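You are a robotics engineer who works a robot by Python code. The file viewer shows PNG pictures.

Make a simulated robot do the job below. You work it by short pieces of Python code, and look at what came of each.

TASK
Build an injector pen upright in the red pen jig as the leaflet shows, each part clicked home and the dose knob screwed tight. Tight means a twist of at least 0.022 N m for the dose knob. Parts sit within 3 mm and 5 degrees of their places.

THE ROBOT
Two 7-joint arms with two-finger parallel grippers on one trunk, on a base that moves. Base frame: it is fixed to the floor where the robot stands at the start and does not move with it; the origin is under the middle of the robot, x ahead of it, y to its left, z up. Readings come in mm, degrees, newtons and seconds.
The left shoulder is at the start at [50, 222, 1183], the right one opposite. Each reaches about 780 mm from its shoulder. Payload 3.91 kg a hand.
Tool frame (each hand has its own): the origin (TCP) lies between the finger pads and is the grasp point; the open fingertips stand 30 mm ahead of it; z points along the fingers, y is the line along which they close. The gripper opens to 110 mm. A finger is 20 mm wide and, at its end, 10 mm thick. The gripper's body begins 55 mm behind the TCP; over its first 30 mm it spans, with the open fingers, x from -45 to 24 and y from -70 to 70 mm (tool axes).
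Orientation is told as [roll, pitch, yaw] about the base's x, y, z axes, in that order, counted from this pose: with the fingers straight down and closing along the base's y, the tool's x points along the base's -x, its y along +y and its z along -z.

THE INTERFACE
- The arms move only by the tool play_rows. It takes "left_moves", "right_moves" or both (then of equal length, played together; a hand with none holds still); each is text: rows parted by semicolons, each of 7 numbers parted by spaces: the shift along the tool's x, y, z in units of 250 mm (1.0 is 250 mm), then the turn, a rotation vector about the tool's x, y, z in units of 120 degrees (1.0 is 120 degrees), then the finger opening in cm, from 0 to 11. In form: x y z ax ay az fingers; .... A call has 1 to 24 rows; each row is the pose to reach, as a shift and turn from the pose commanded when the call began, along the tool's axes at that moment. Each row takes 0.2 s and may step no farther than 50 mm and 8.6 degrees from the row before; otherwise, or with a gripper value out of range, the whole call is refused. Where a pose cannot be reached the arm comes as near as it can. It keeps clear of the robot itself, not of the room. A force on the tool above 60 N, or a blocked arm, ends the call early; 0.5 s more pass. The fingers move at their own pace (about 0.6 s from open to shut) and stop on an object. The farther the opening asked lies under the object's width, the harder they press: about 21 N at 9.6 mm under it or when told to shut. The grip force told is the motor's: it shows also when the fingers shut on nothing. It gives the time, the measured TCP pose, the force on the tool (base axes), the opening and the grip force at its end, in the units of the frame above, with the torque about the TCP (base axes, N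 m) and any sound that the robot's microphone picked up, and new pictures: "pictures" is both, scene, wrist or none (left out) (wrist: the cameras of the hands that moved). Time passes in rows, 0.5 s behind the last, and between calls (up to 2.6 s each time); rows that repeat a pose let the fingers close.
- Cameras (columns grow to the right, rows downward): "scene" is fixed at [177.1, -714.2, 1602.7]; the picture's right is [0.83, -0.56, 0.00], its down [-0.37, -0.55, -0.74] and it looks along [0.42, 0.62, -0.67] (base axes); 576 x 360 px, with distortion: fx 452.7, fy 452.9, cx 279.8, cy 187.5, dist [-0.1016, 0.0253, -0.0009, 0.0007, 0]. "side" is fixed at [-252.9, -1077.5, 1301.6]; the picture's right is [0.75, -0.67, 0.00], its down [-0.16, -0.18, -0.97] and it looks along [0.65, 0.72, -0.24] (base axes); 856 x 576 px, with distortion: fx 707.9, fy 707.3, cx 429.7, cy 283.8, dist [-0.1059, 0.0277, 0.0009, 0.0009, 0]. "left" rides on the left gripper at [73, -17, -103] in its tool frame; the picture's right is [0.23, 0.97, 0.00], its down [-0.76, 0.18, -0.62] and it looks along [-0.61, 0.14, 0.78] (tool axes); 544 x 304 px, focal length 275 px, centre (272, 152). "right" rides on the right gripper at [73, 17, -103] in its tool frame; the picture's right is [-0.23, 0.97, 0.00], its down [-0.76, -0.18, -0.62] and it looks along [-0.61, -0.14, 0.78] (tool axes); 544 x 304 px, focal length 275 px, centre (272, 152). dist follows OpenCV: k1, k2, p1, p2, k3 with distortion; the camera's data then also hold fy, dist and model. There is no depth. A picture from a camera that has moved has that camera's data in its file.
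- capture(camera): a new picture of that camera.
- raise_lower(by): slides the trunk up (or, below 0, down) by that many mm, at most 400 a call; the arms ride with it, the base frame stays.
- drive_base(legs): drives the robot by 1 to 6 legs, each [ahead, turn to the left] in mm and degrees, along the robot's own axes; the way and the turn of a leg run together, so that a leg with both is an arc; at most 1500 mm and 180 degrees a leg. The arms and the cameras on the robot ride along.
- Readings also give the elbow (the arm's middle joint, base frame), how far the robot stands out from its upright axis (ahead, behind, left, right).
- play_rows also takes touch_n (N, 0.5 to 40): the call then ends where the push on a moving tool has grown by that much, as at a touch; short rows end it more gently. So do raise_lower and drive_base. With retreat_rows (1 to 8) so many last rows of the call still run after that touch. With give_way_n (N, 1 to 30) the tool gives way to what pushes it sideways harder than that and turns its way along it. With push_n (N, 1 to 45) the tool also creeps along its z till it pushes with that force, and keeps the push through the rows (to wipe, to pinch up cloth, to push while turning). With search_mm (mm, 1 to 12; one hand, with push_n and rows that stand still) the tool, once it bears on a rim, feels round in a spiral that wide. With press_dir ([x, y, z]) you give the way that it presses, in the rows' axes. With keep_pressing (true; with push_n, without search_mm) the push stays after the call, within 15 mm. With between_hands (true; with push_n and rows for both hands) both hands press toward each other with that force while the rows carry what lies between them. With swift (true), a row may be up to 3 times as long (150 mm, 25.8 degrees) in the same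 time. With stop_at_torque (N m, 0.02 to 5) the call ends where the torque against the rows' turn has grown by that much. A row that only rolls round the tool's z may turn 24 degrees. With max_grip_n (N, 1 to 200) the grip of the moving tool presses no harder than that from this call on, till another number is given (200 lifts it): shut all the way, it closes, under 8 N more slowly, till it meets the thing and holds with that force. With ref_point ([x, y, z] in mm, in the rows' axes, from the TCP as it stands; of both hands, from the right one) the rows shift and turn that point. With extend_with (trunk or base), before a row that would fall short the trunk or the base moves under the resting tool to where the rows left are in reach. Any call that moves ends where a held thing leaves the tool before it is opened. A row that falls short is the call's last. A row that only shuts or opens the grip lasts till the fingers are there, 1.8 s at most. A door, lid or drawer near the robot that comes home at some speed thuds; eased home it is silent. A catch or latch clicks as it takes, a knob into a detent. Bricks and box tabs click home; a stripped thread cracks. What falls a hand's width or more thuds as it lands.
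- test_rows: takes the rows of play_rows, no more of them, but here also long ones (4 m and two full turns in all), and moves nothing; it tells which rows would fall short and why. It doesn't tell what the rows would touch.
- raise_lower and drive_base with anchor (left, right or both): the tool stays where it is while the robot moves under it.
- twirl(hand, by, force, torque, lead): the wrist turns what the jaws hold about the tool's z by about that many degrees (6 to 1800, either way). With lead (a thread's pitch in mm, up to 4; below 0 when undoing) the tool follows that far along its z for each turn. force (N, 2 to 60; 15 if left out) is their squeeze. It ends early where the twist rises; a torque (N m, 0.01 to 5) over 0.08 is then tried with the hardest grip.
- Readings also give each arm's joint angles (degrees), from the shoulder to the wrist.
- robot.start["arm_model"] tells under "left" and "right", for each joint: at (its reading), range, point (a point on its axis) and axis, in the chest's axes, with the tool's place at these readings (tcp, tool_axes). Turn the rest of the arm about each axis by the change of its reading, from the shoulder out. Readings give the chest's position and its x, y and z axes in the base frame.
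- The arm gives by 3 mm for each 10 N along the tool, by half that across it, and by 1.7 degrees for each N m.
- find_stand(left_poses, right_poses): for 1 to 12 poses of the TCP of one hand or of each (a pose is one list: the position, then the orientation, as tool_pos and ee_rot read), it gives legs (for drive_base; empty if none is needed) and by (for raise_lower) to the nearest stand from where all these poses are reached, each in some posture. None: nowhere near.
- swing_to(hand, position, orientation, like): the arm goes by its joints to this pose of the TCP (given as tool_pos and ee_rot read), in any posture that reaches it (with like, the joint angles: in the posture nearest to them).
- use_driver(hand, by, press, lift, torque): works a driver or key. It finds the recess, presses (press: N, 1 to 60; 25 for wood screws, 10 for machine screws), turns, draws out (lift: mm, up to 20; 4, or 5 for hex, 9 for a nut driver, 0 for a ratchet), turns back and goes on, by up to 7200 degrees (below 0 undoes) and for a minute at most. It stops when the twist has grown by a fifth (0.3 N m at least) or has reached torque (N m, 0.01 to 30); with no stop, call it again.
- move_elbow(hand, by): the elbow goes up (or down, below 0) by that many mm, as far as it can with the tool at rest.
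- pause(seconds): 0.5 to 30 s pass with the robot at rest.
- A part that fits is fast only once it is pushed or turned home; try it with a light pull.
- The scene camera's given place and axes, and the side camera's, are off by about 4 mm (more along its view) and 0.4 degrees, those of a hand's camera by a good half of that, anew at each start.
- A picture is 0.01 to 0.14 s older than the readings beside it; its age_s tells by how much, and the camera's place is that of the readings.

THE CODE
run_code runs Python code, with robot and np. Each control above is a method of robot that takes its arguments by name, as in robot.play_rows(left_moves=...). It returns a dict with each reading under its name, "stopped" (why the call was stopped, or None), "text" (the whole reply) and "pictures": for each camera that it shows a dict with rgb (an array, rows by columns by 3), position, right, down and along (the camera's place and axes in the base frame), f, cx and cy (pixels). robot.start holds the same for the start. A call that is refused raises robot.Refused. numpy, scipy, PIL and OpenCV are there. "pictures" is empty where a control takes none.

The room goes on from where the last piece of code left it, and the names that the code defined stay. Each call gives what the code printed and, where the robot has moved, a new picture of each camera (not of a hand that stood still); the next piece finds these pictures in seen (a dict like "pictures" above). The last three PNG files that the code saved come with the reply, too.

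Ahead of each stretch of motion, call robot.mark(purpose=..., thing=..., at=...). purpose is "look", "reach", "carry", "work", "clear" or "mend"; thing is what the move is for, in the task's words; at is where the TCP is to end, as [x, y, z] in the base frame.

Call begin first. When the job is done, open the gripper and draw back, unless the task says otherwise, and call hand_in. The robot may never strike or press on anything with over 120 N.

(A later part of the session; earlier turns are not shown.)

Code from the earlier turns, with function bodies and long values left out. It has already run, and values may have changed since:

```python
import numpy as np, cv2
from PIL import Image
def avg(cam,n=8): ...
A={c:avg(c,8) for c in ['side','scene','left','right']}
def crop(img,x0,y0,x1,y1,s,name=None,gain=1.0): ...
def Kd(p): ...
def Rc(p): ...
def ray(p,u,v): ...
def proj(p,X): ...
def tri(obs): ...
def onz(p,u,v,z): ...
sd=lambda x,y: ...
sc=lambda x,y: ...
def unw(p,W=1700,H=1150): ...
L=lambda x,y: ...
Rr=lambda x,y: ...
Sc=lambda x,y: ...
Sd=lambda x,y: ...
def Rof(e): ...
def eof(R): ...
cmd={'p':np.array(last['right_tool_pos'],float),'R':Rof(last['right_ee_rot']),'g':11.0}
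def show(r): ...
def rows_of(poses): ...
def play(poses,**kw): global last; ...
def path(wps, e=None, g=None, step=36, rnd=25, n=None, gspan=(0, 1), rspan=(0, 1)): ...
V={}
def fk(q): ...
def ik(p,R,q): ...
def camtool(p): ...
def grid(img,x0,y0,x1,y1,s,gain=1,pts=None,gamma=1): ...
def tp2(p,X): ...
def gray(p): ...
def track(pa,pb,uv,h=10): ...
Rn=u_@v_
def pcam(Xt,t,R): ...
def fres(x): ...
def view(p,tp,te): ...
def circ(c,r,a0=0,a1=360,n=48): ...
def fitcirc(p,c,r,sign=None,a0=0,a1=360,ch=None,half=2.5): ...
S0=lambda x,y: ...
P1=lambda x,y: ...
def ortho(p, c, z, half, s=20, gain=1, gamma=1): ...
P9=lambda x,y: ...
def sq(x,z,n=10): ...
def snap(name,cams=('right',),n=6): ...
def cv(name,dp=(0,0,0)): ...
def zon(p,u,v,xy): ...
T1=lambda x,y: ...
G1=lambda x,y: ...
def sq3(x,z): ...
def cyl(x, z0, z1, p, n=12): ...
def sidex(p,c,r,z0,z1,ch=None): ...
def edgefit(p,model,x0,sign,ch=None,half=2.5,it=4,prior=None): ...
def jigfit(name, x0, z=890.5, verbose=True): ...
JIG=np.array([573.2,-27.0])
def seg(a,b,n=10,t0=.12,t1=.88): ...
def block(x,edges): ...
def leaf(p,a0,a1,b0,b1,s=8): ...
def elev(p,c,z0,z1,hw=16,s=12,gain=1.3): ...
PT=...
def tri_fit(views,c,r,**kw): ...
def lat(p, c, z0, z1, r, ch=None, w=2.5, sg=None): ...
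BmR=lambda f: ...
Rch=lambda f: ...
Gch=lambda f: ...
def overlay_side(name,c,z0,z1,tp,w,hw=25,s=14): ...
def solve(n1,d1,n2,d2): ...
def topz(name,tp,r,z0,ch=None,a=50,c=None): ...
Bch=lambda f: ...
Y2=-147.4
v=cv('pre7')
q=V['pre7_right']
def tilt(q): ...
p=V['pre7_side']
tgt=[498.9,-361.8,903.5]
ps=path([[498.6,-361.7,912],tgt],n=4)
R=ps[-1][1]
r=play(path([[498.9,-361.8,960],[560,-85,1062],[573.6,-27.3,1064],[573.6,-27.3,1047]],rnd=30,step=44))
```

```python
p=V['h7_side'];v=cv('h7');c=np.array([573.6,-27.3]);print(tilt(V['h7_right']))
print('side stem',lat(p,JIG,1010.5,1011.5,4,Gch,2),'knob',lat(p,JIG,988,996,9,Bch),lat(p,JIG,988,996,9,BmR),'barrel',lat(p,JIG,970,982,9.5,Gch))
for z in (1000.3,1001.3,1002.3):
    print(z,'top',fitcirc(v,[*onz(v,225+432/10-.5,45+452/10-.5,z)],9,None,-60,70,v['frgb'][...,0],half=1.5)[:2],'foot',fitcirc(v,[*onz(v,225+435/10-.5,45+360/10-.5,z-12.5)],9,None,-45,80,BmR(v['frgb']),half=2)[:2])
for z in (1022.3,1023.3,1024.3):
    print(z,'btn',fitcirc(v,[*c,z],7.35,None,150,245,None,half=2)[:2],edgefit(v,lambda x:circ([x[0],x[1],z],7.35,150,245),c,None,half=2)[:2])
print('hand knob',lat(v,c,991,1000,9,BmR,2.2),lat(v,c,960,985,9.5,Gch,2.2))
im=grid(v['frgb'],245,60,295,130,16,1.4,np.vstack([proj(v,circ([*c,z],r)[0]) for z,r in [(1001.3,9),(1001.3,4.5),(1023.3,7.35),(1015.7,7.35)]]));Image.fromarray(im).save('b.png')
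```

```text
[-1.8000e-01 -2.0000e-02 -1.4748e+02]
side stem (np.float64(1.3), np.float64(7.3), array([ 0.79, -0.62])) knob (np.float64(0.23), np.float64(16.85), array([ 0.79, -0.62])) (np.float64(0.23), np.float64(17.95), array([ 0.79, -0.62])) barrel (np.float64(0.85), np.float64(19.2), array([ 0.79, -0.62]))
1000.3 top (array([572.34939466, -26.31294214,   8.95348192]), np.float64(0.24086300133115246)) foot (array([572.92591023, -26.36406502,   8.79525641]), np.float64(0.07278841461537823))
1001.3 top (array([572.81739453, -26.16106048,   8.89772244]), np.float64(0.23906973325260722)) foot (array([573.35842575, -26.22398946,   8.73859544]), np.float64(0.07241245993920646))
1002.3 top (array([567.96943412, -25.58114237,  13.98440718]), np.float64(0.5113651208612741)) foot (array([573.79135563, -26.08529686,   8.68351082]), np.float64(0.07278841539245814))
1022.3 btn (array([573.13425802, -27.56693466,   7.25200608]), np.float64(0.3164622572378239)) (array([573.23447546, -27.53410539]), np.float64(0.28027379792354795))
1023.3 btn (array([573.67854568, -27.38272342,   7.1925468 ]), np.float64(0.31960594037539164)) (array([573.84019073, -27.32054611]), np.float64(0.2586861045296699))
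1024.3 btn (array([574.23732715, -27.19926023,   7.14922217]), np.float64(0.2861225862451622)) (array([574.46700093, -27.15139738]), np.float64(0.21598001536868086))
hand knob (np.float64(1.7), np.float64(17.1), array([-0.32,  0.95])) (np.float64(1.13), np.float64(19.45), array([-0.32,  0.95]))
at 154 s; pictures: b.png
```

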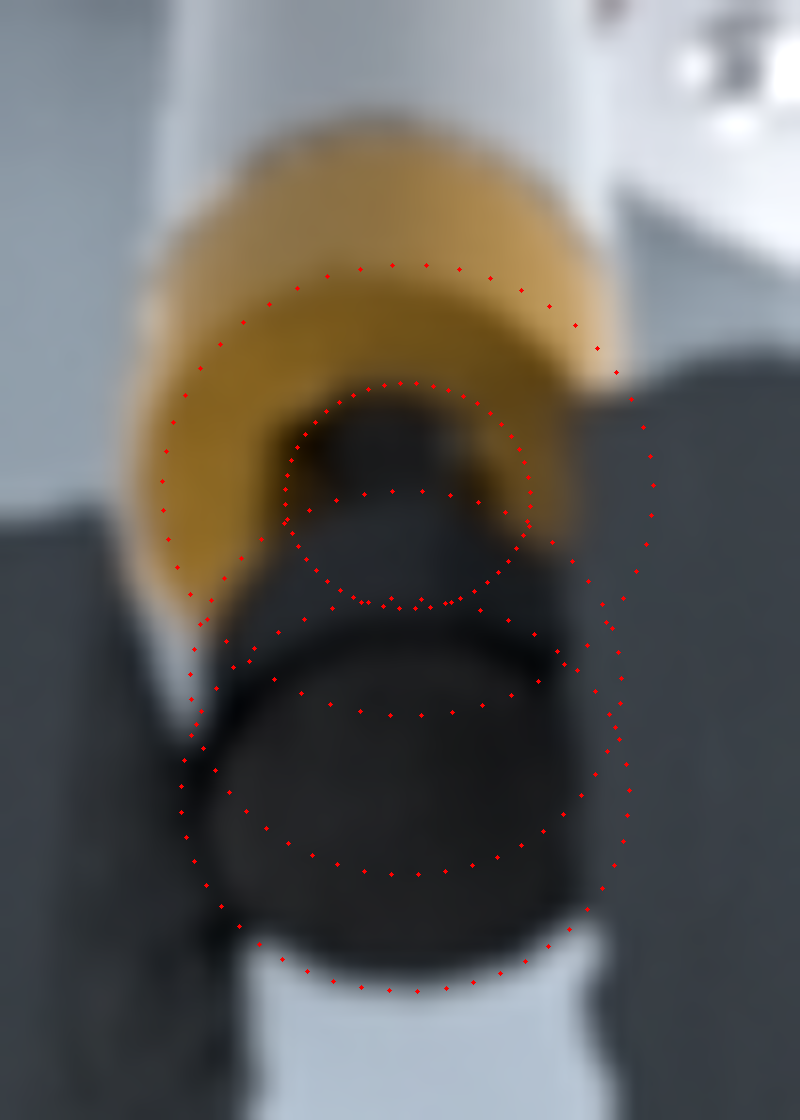

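```python
robot.mark(purpose='work',thing='black button',at=[573.0,-26.2,1032.6])
xy=[573.0,-26.2];R=cmd['R']
ps=[(np.array([*xy,z]),R,0) for z in [1043.5,1040,1037.5,1035.5,1033.5,1031.5,1029.5,1027.5,1026,1024.5]]
r=play(ps,touch_n=12)
snap('i7',('right','side'))
crop(V['i7_right']['frgb'],225,45,315,135,8,'a.png',1.4);
Image.fromarray(elev(V['i7_side'],JIG,975,1035,30,14)).save('b.png')
```

```text
{'clock': 156.3, 'stopped': "stopped in row 10 (right hand): the force on the tool changed by as much as was asked; the commanded pose now lies on the row's line, as far along as the tool got", 'right_tool_pos': [572.6, -26.4, 1033.9], 'right_ee_rot': [-0.1, 0.3, -147.6], 'right_force': [-0.7, -0.3, 3.6], 'right_moment': [-0.04, 0.03, 0.05], 'right_grip_width': 13.8, 'right_finger_force': 21.2}
   ["right joints allow a turn about the tool's z of: [160.0, -200.0]", 'heard: snap', "stopped in row 10 (right hand): the force on the tool changed by as much as was asked; the commanded pose now lies on the row's line, as far along as the tool got"]  J [-39.7, 130.7, 24.2, 95.8, -59.7, 66.6, 25.4] chest [-0.9, 0.8, 1184.9]
at 156 s; pictures: scene, right, side, a.png, b.png
```

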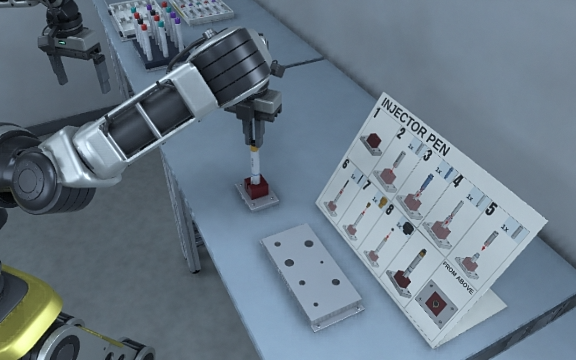

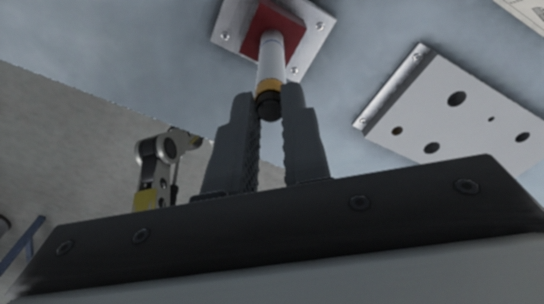

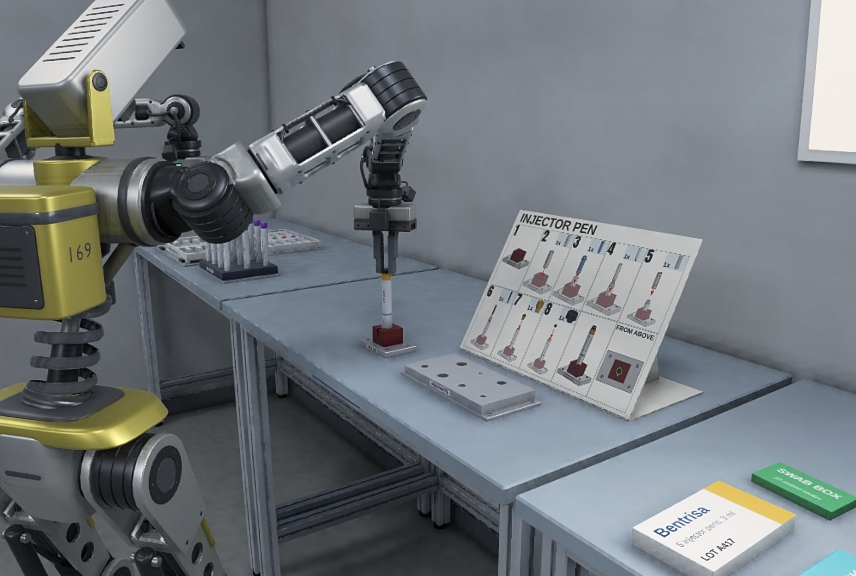

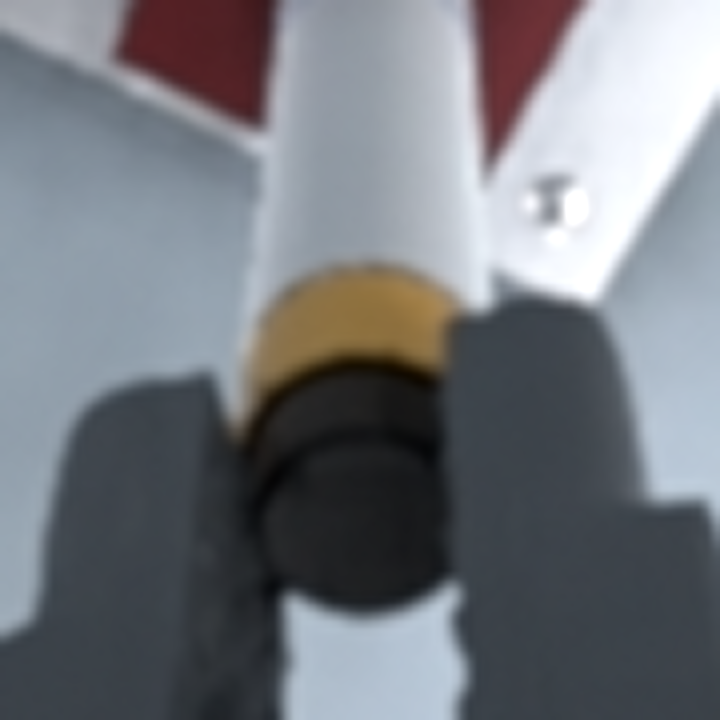

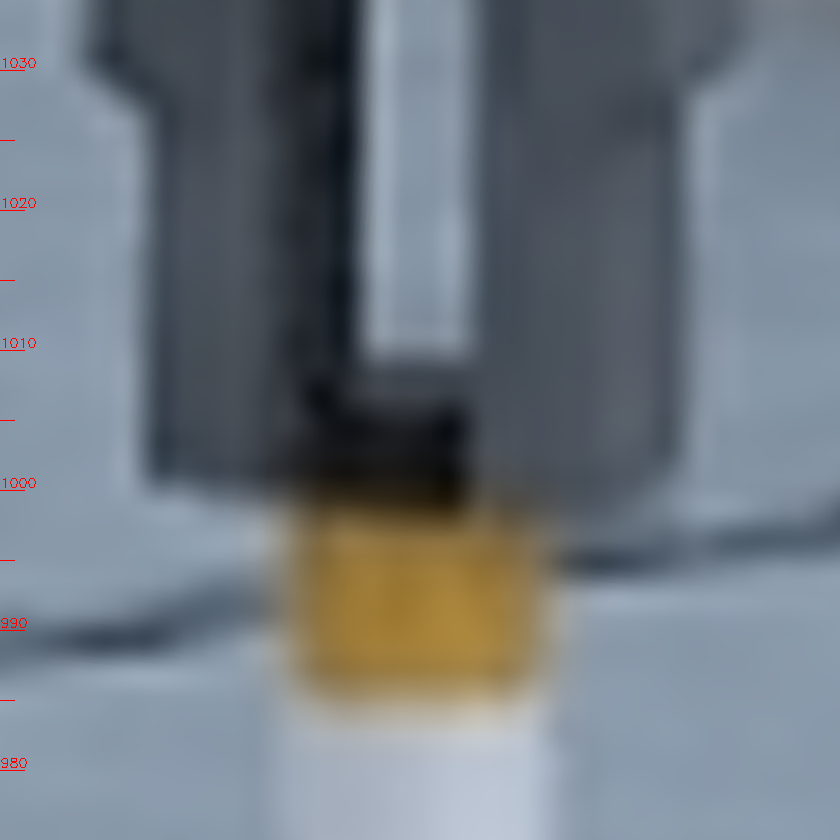

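```python
cmd.update(p=np.array([573.0,-26.2,1031.5]),R=Rof([0,0,Y2]),g=0)
robot.mark(purpose='clear',thing='injector pen',at=[500,-130,1105])
r=play([(np.array([573.0,-26.2,1032.8]),cmd['R'],3.5)])
assert r['right_grip_width']>25
r=play(path([[573.0,-26.2,1085],[500,-130,1105]],rnd=28,g=7,gspan=(0,.6),step=40))
snap('end',('right','side','scene'),10)
Image.fromarray(np.hstack([elev(V['end_side'],JIG,850,1020,45,7),elev(V['end_scene'],JIG,850,1020,45,7)])).save('a.png')
p=V['end_side']
print([lat(p,JIG,a,b,rr,ch)[:2] for a,b,rr,ch in [(897,910,9.5,Gch),(925,938,9.5,Gch),(970,982,9.5,Gch),(988,996,9,Bch),(1001,1005,7.3,Gch)]])
# has anything else moved?
for cam in ('side','scene'):
    d=np.abs(gray(V['end_'+cam])-gray(A[cam])); Image.fromarray(np.clip(d*4,0,255).astype(np.uint8)).save('d_%s.png'%cam)
```

```text
{'clock': 157.0, 'stopped': None, 'right_tool_pos': [572.2, -26.5, 1033.3], 'right_ee_rot': [-0.1, 0.3, -147.6], 'right_force': [0.0, -0.3, -0.4], 'right_moment': [0.01, -0.01, 0.01], 'right_grip_width': 34.5, 'right_finger_force': 0.2}
   ["right joints allow a turn about the tool's z of: [160.0, -200.0]"]  J [-39.4, 130.6, 24.0, 96.2, -59.8, 66.6, 25.6] chest [-0.5, 0.8, 1185.0]
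{'clock': 158.8, 'stopped': None, 'right_tool_pos': [499.6, -129.9, 1107.2], 'right_ee_rot': [0.1, -0.2, -147.5], 'right_force': [-0.3, -0.3, -1.0], 'right_moment': [-0.05, 0.02, 0.04], 'right_grip_width': 69.9, 'right_finger_force': 0.0}
   ["right joints allow a turn about the tool's z of: [160.0, -200.0]"]  J [6.2, 109.4, 3.4, 115.2, -68.4, 90.6, 28.3] chest [-0.5, 0.8, 1185.5]
[(np.float64(-0.42), np.float64(22.95)), (np.float64(1.25), np.float64(17.7)), (np.float64(1.03), np.float64(19.05)), (np.float64(0.18), np.float64(16.85)), (np.float64(0.13), np.float64(14.15))]
at 159 s; pictures: scene, right, side, a.png, d_side.png, d_scene.png
```

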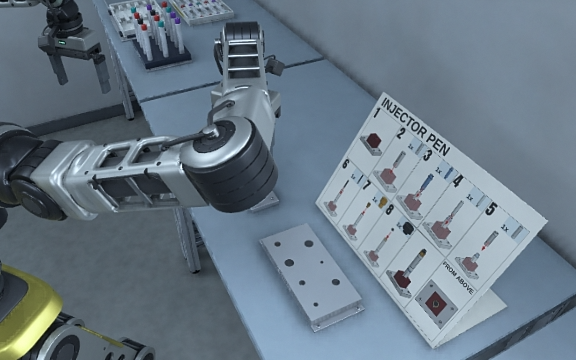

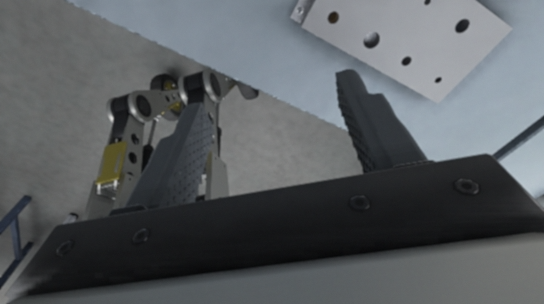

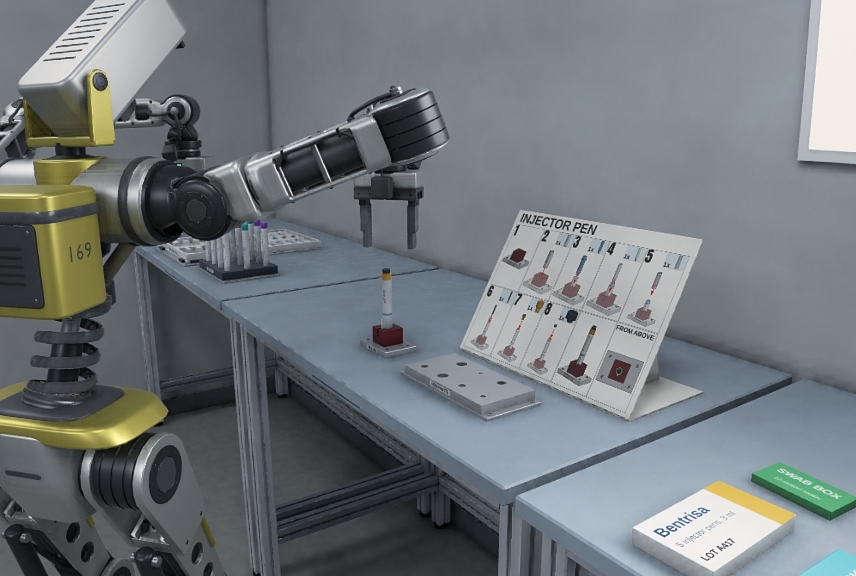

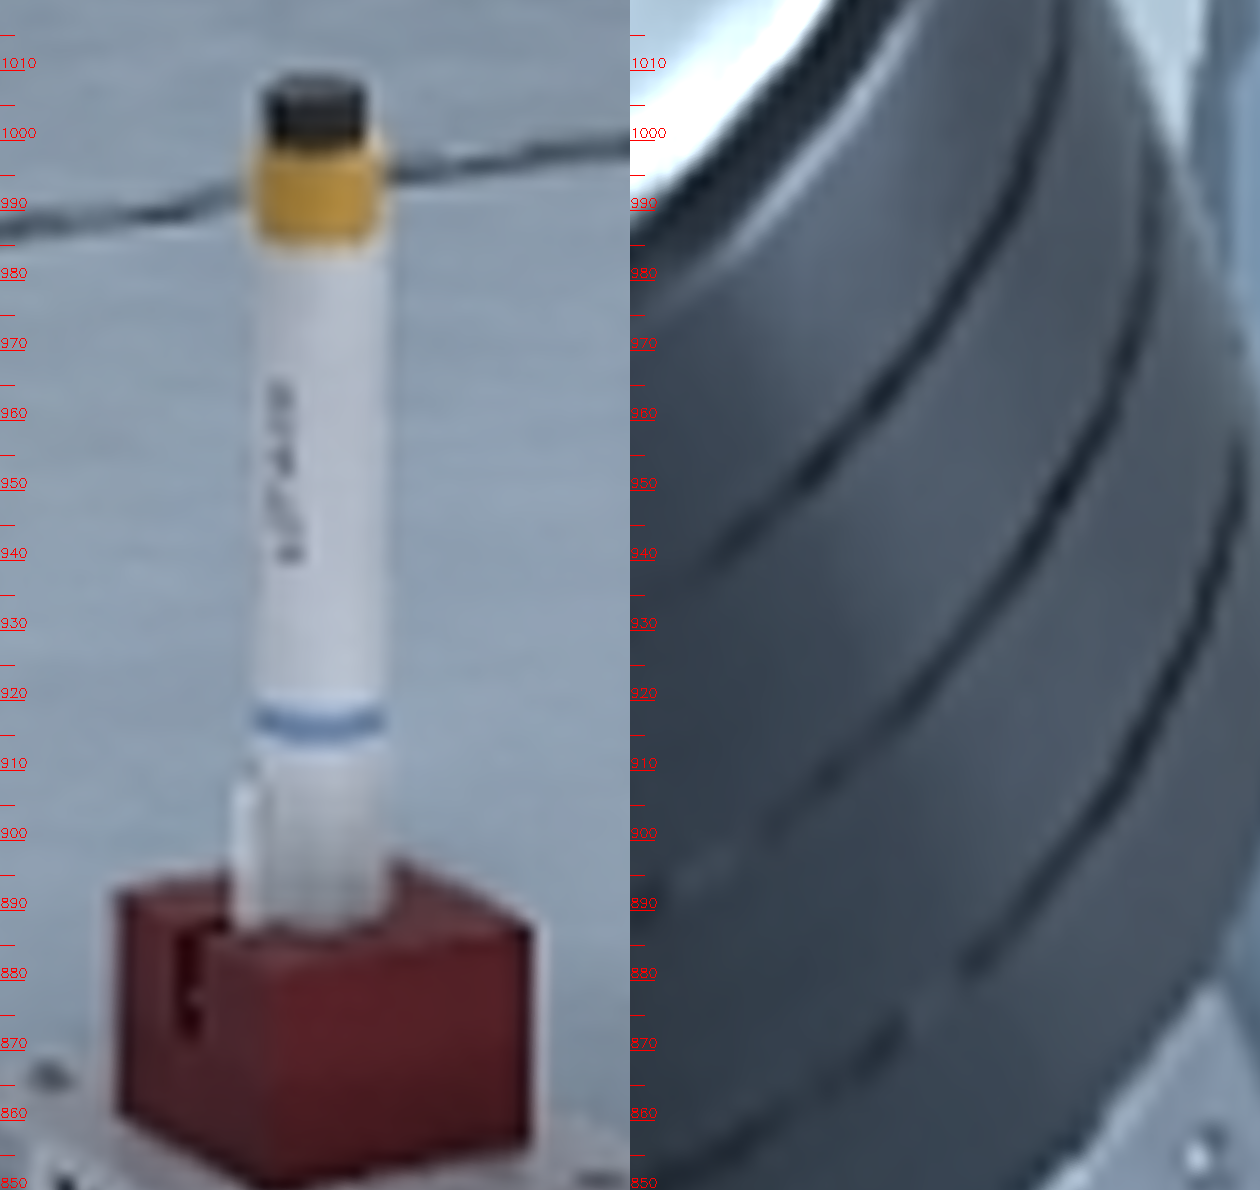

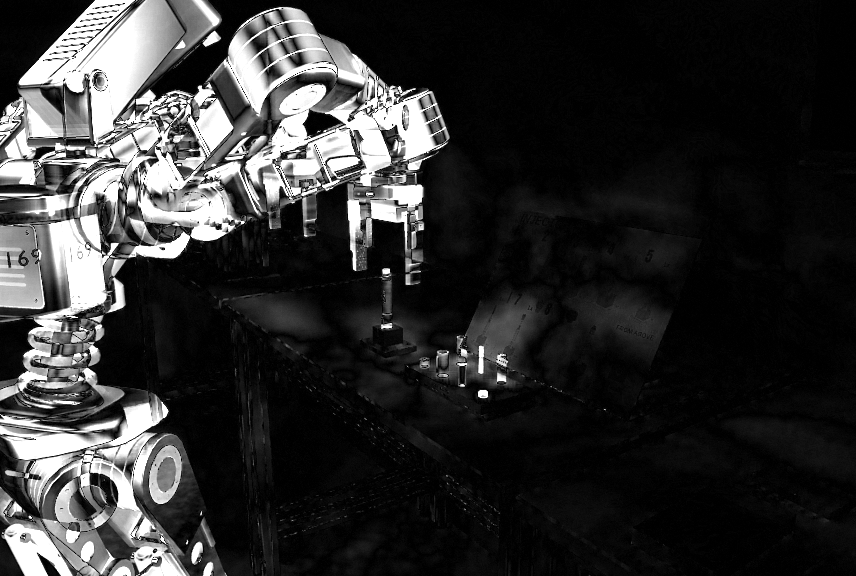

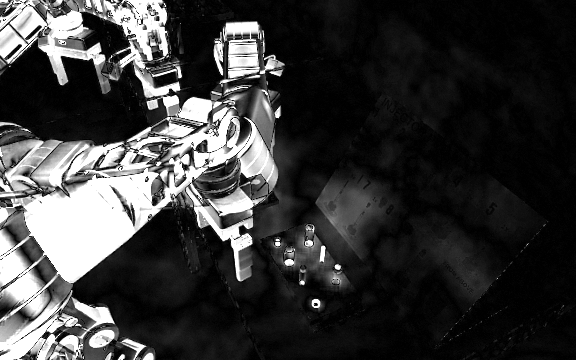

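Request:
hand_in()

```text
Handed in.
```

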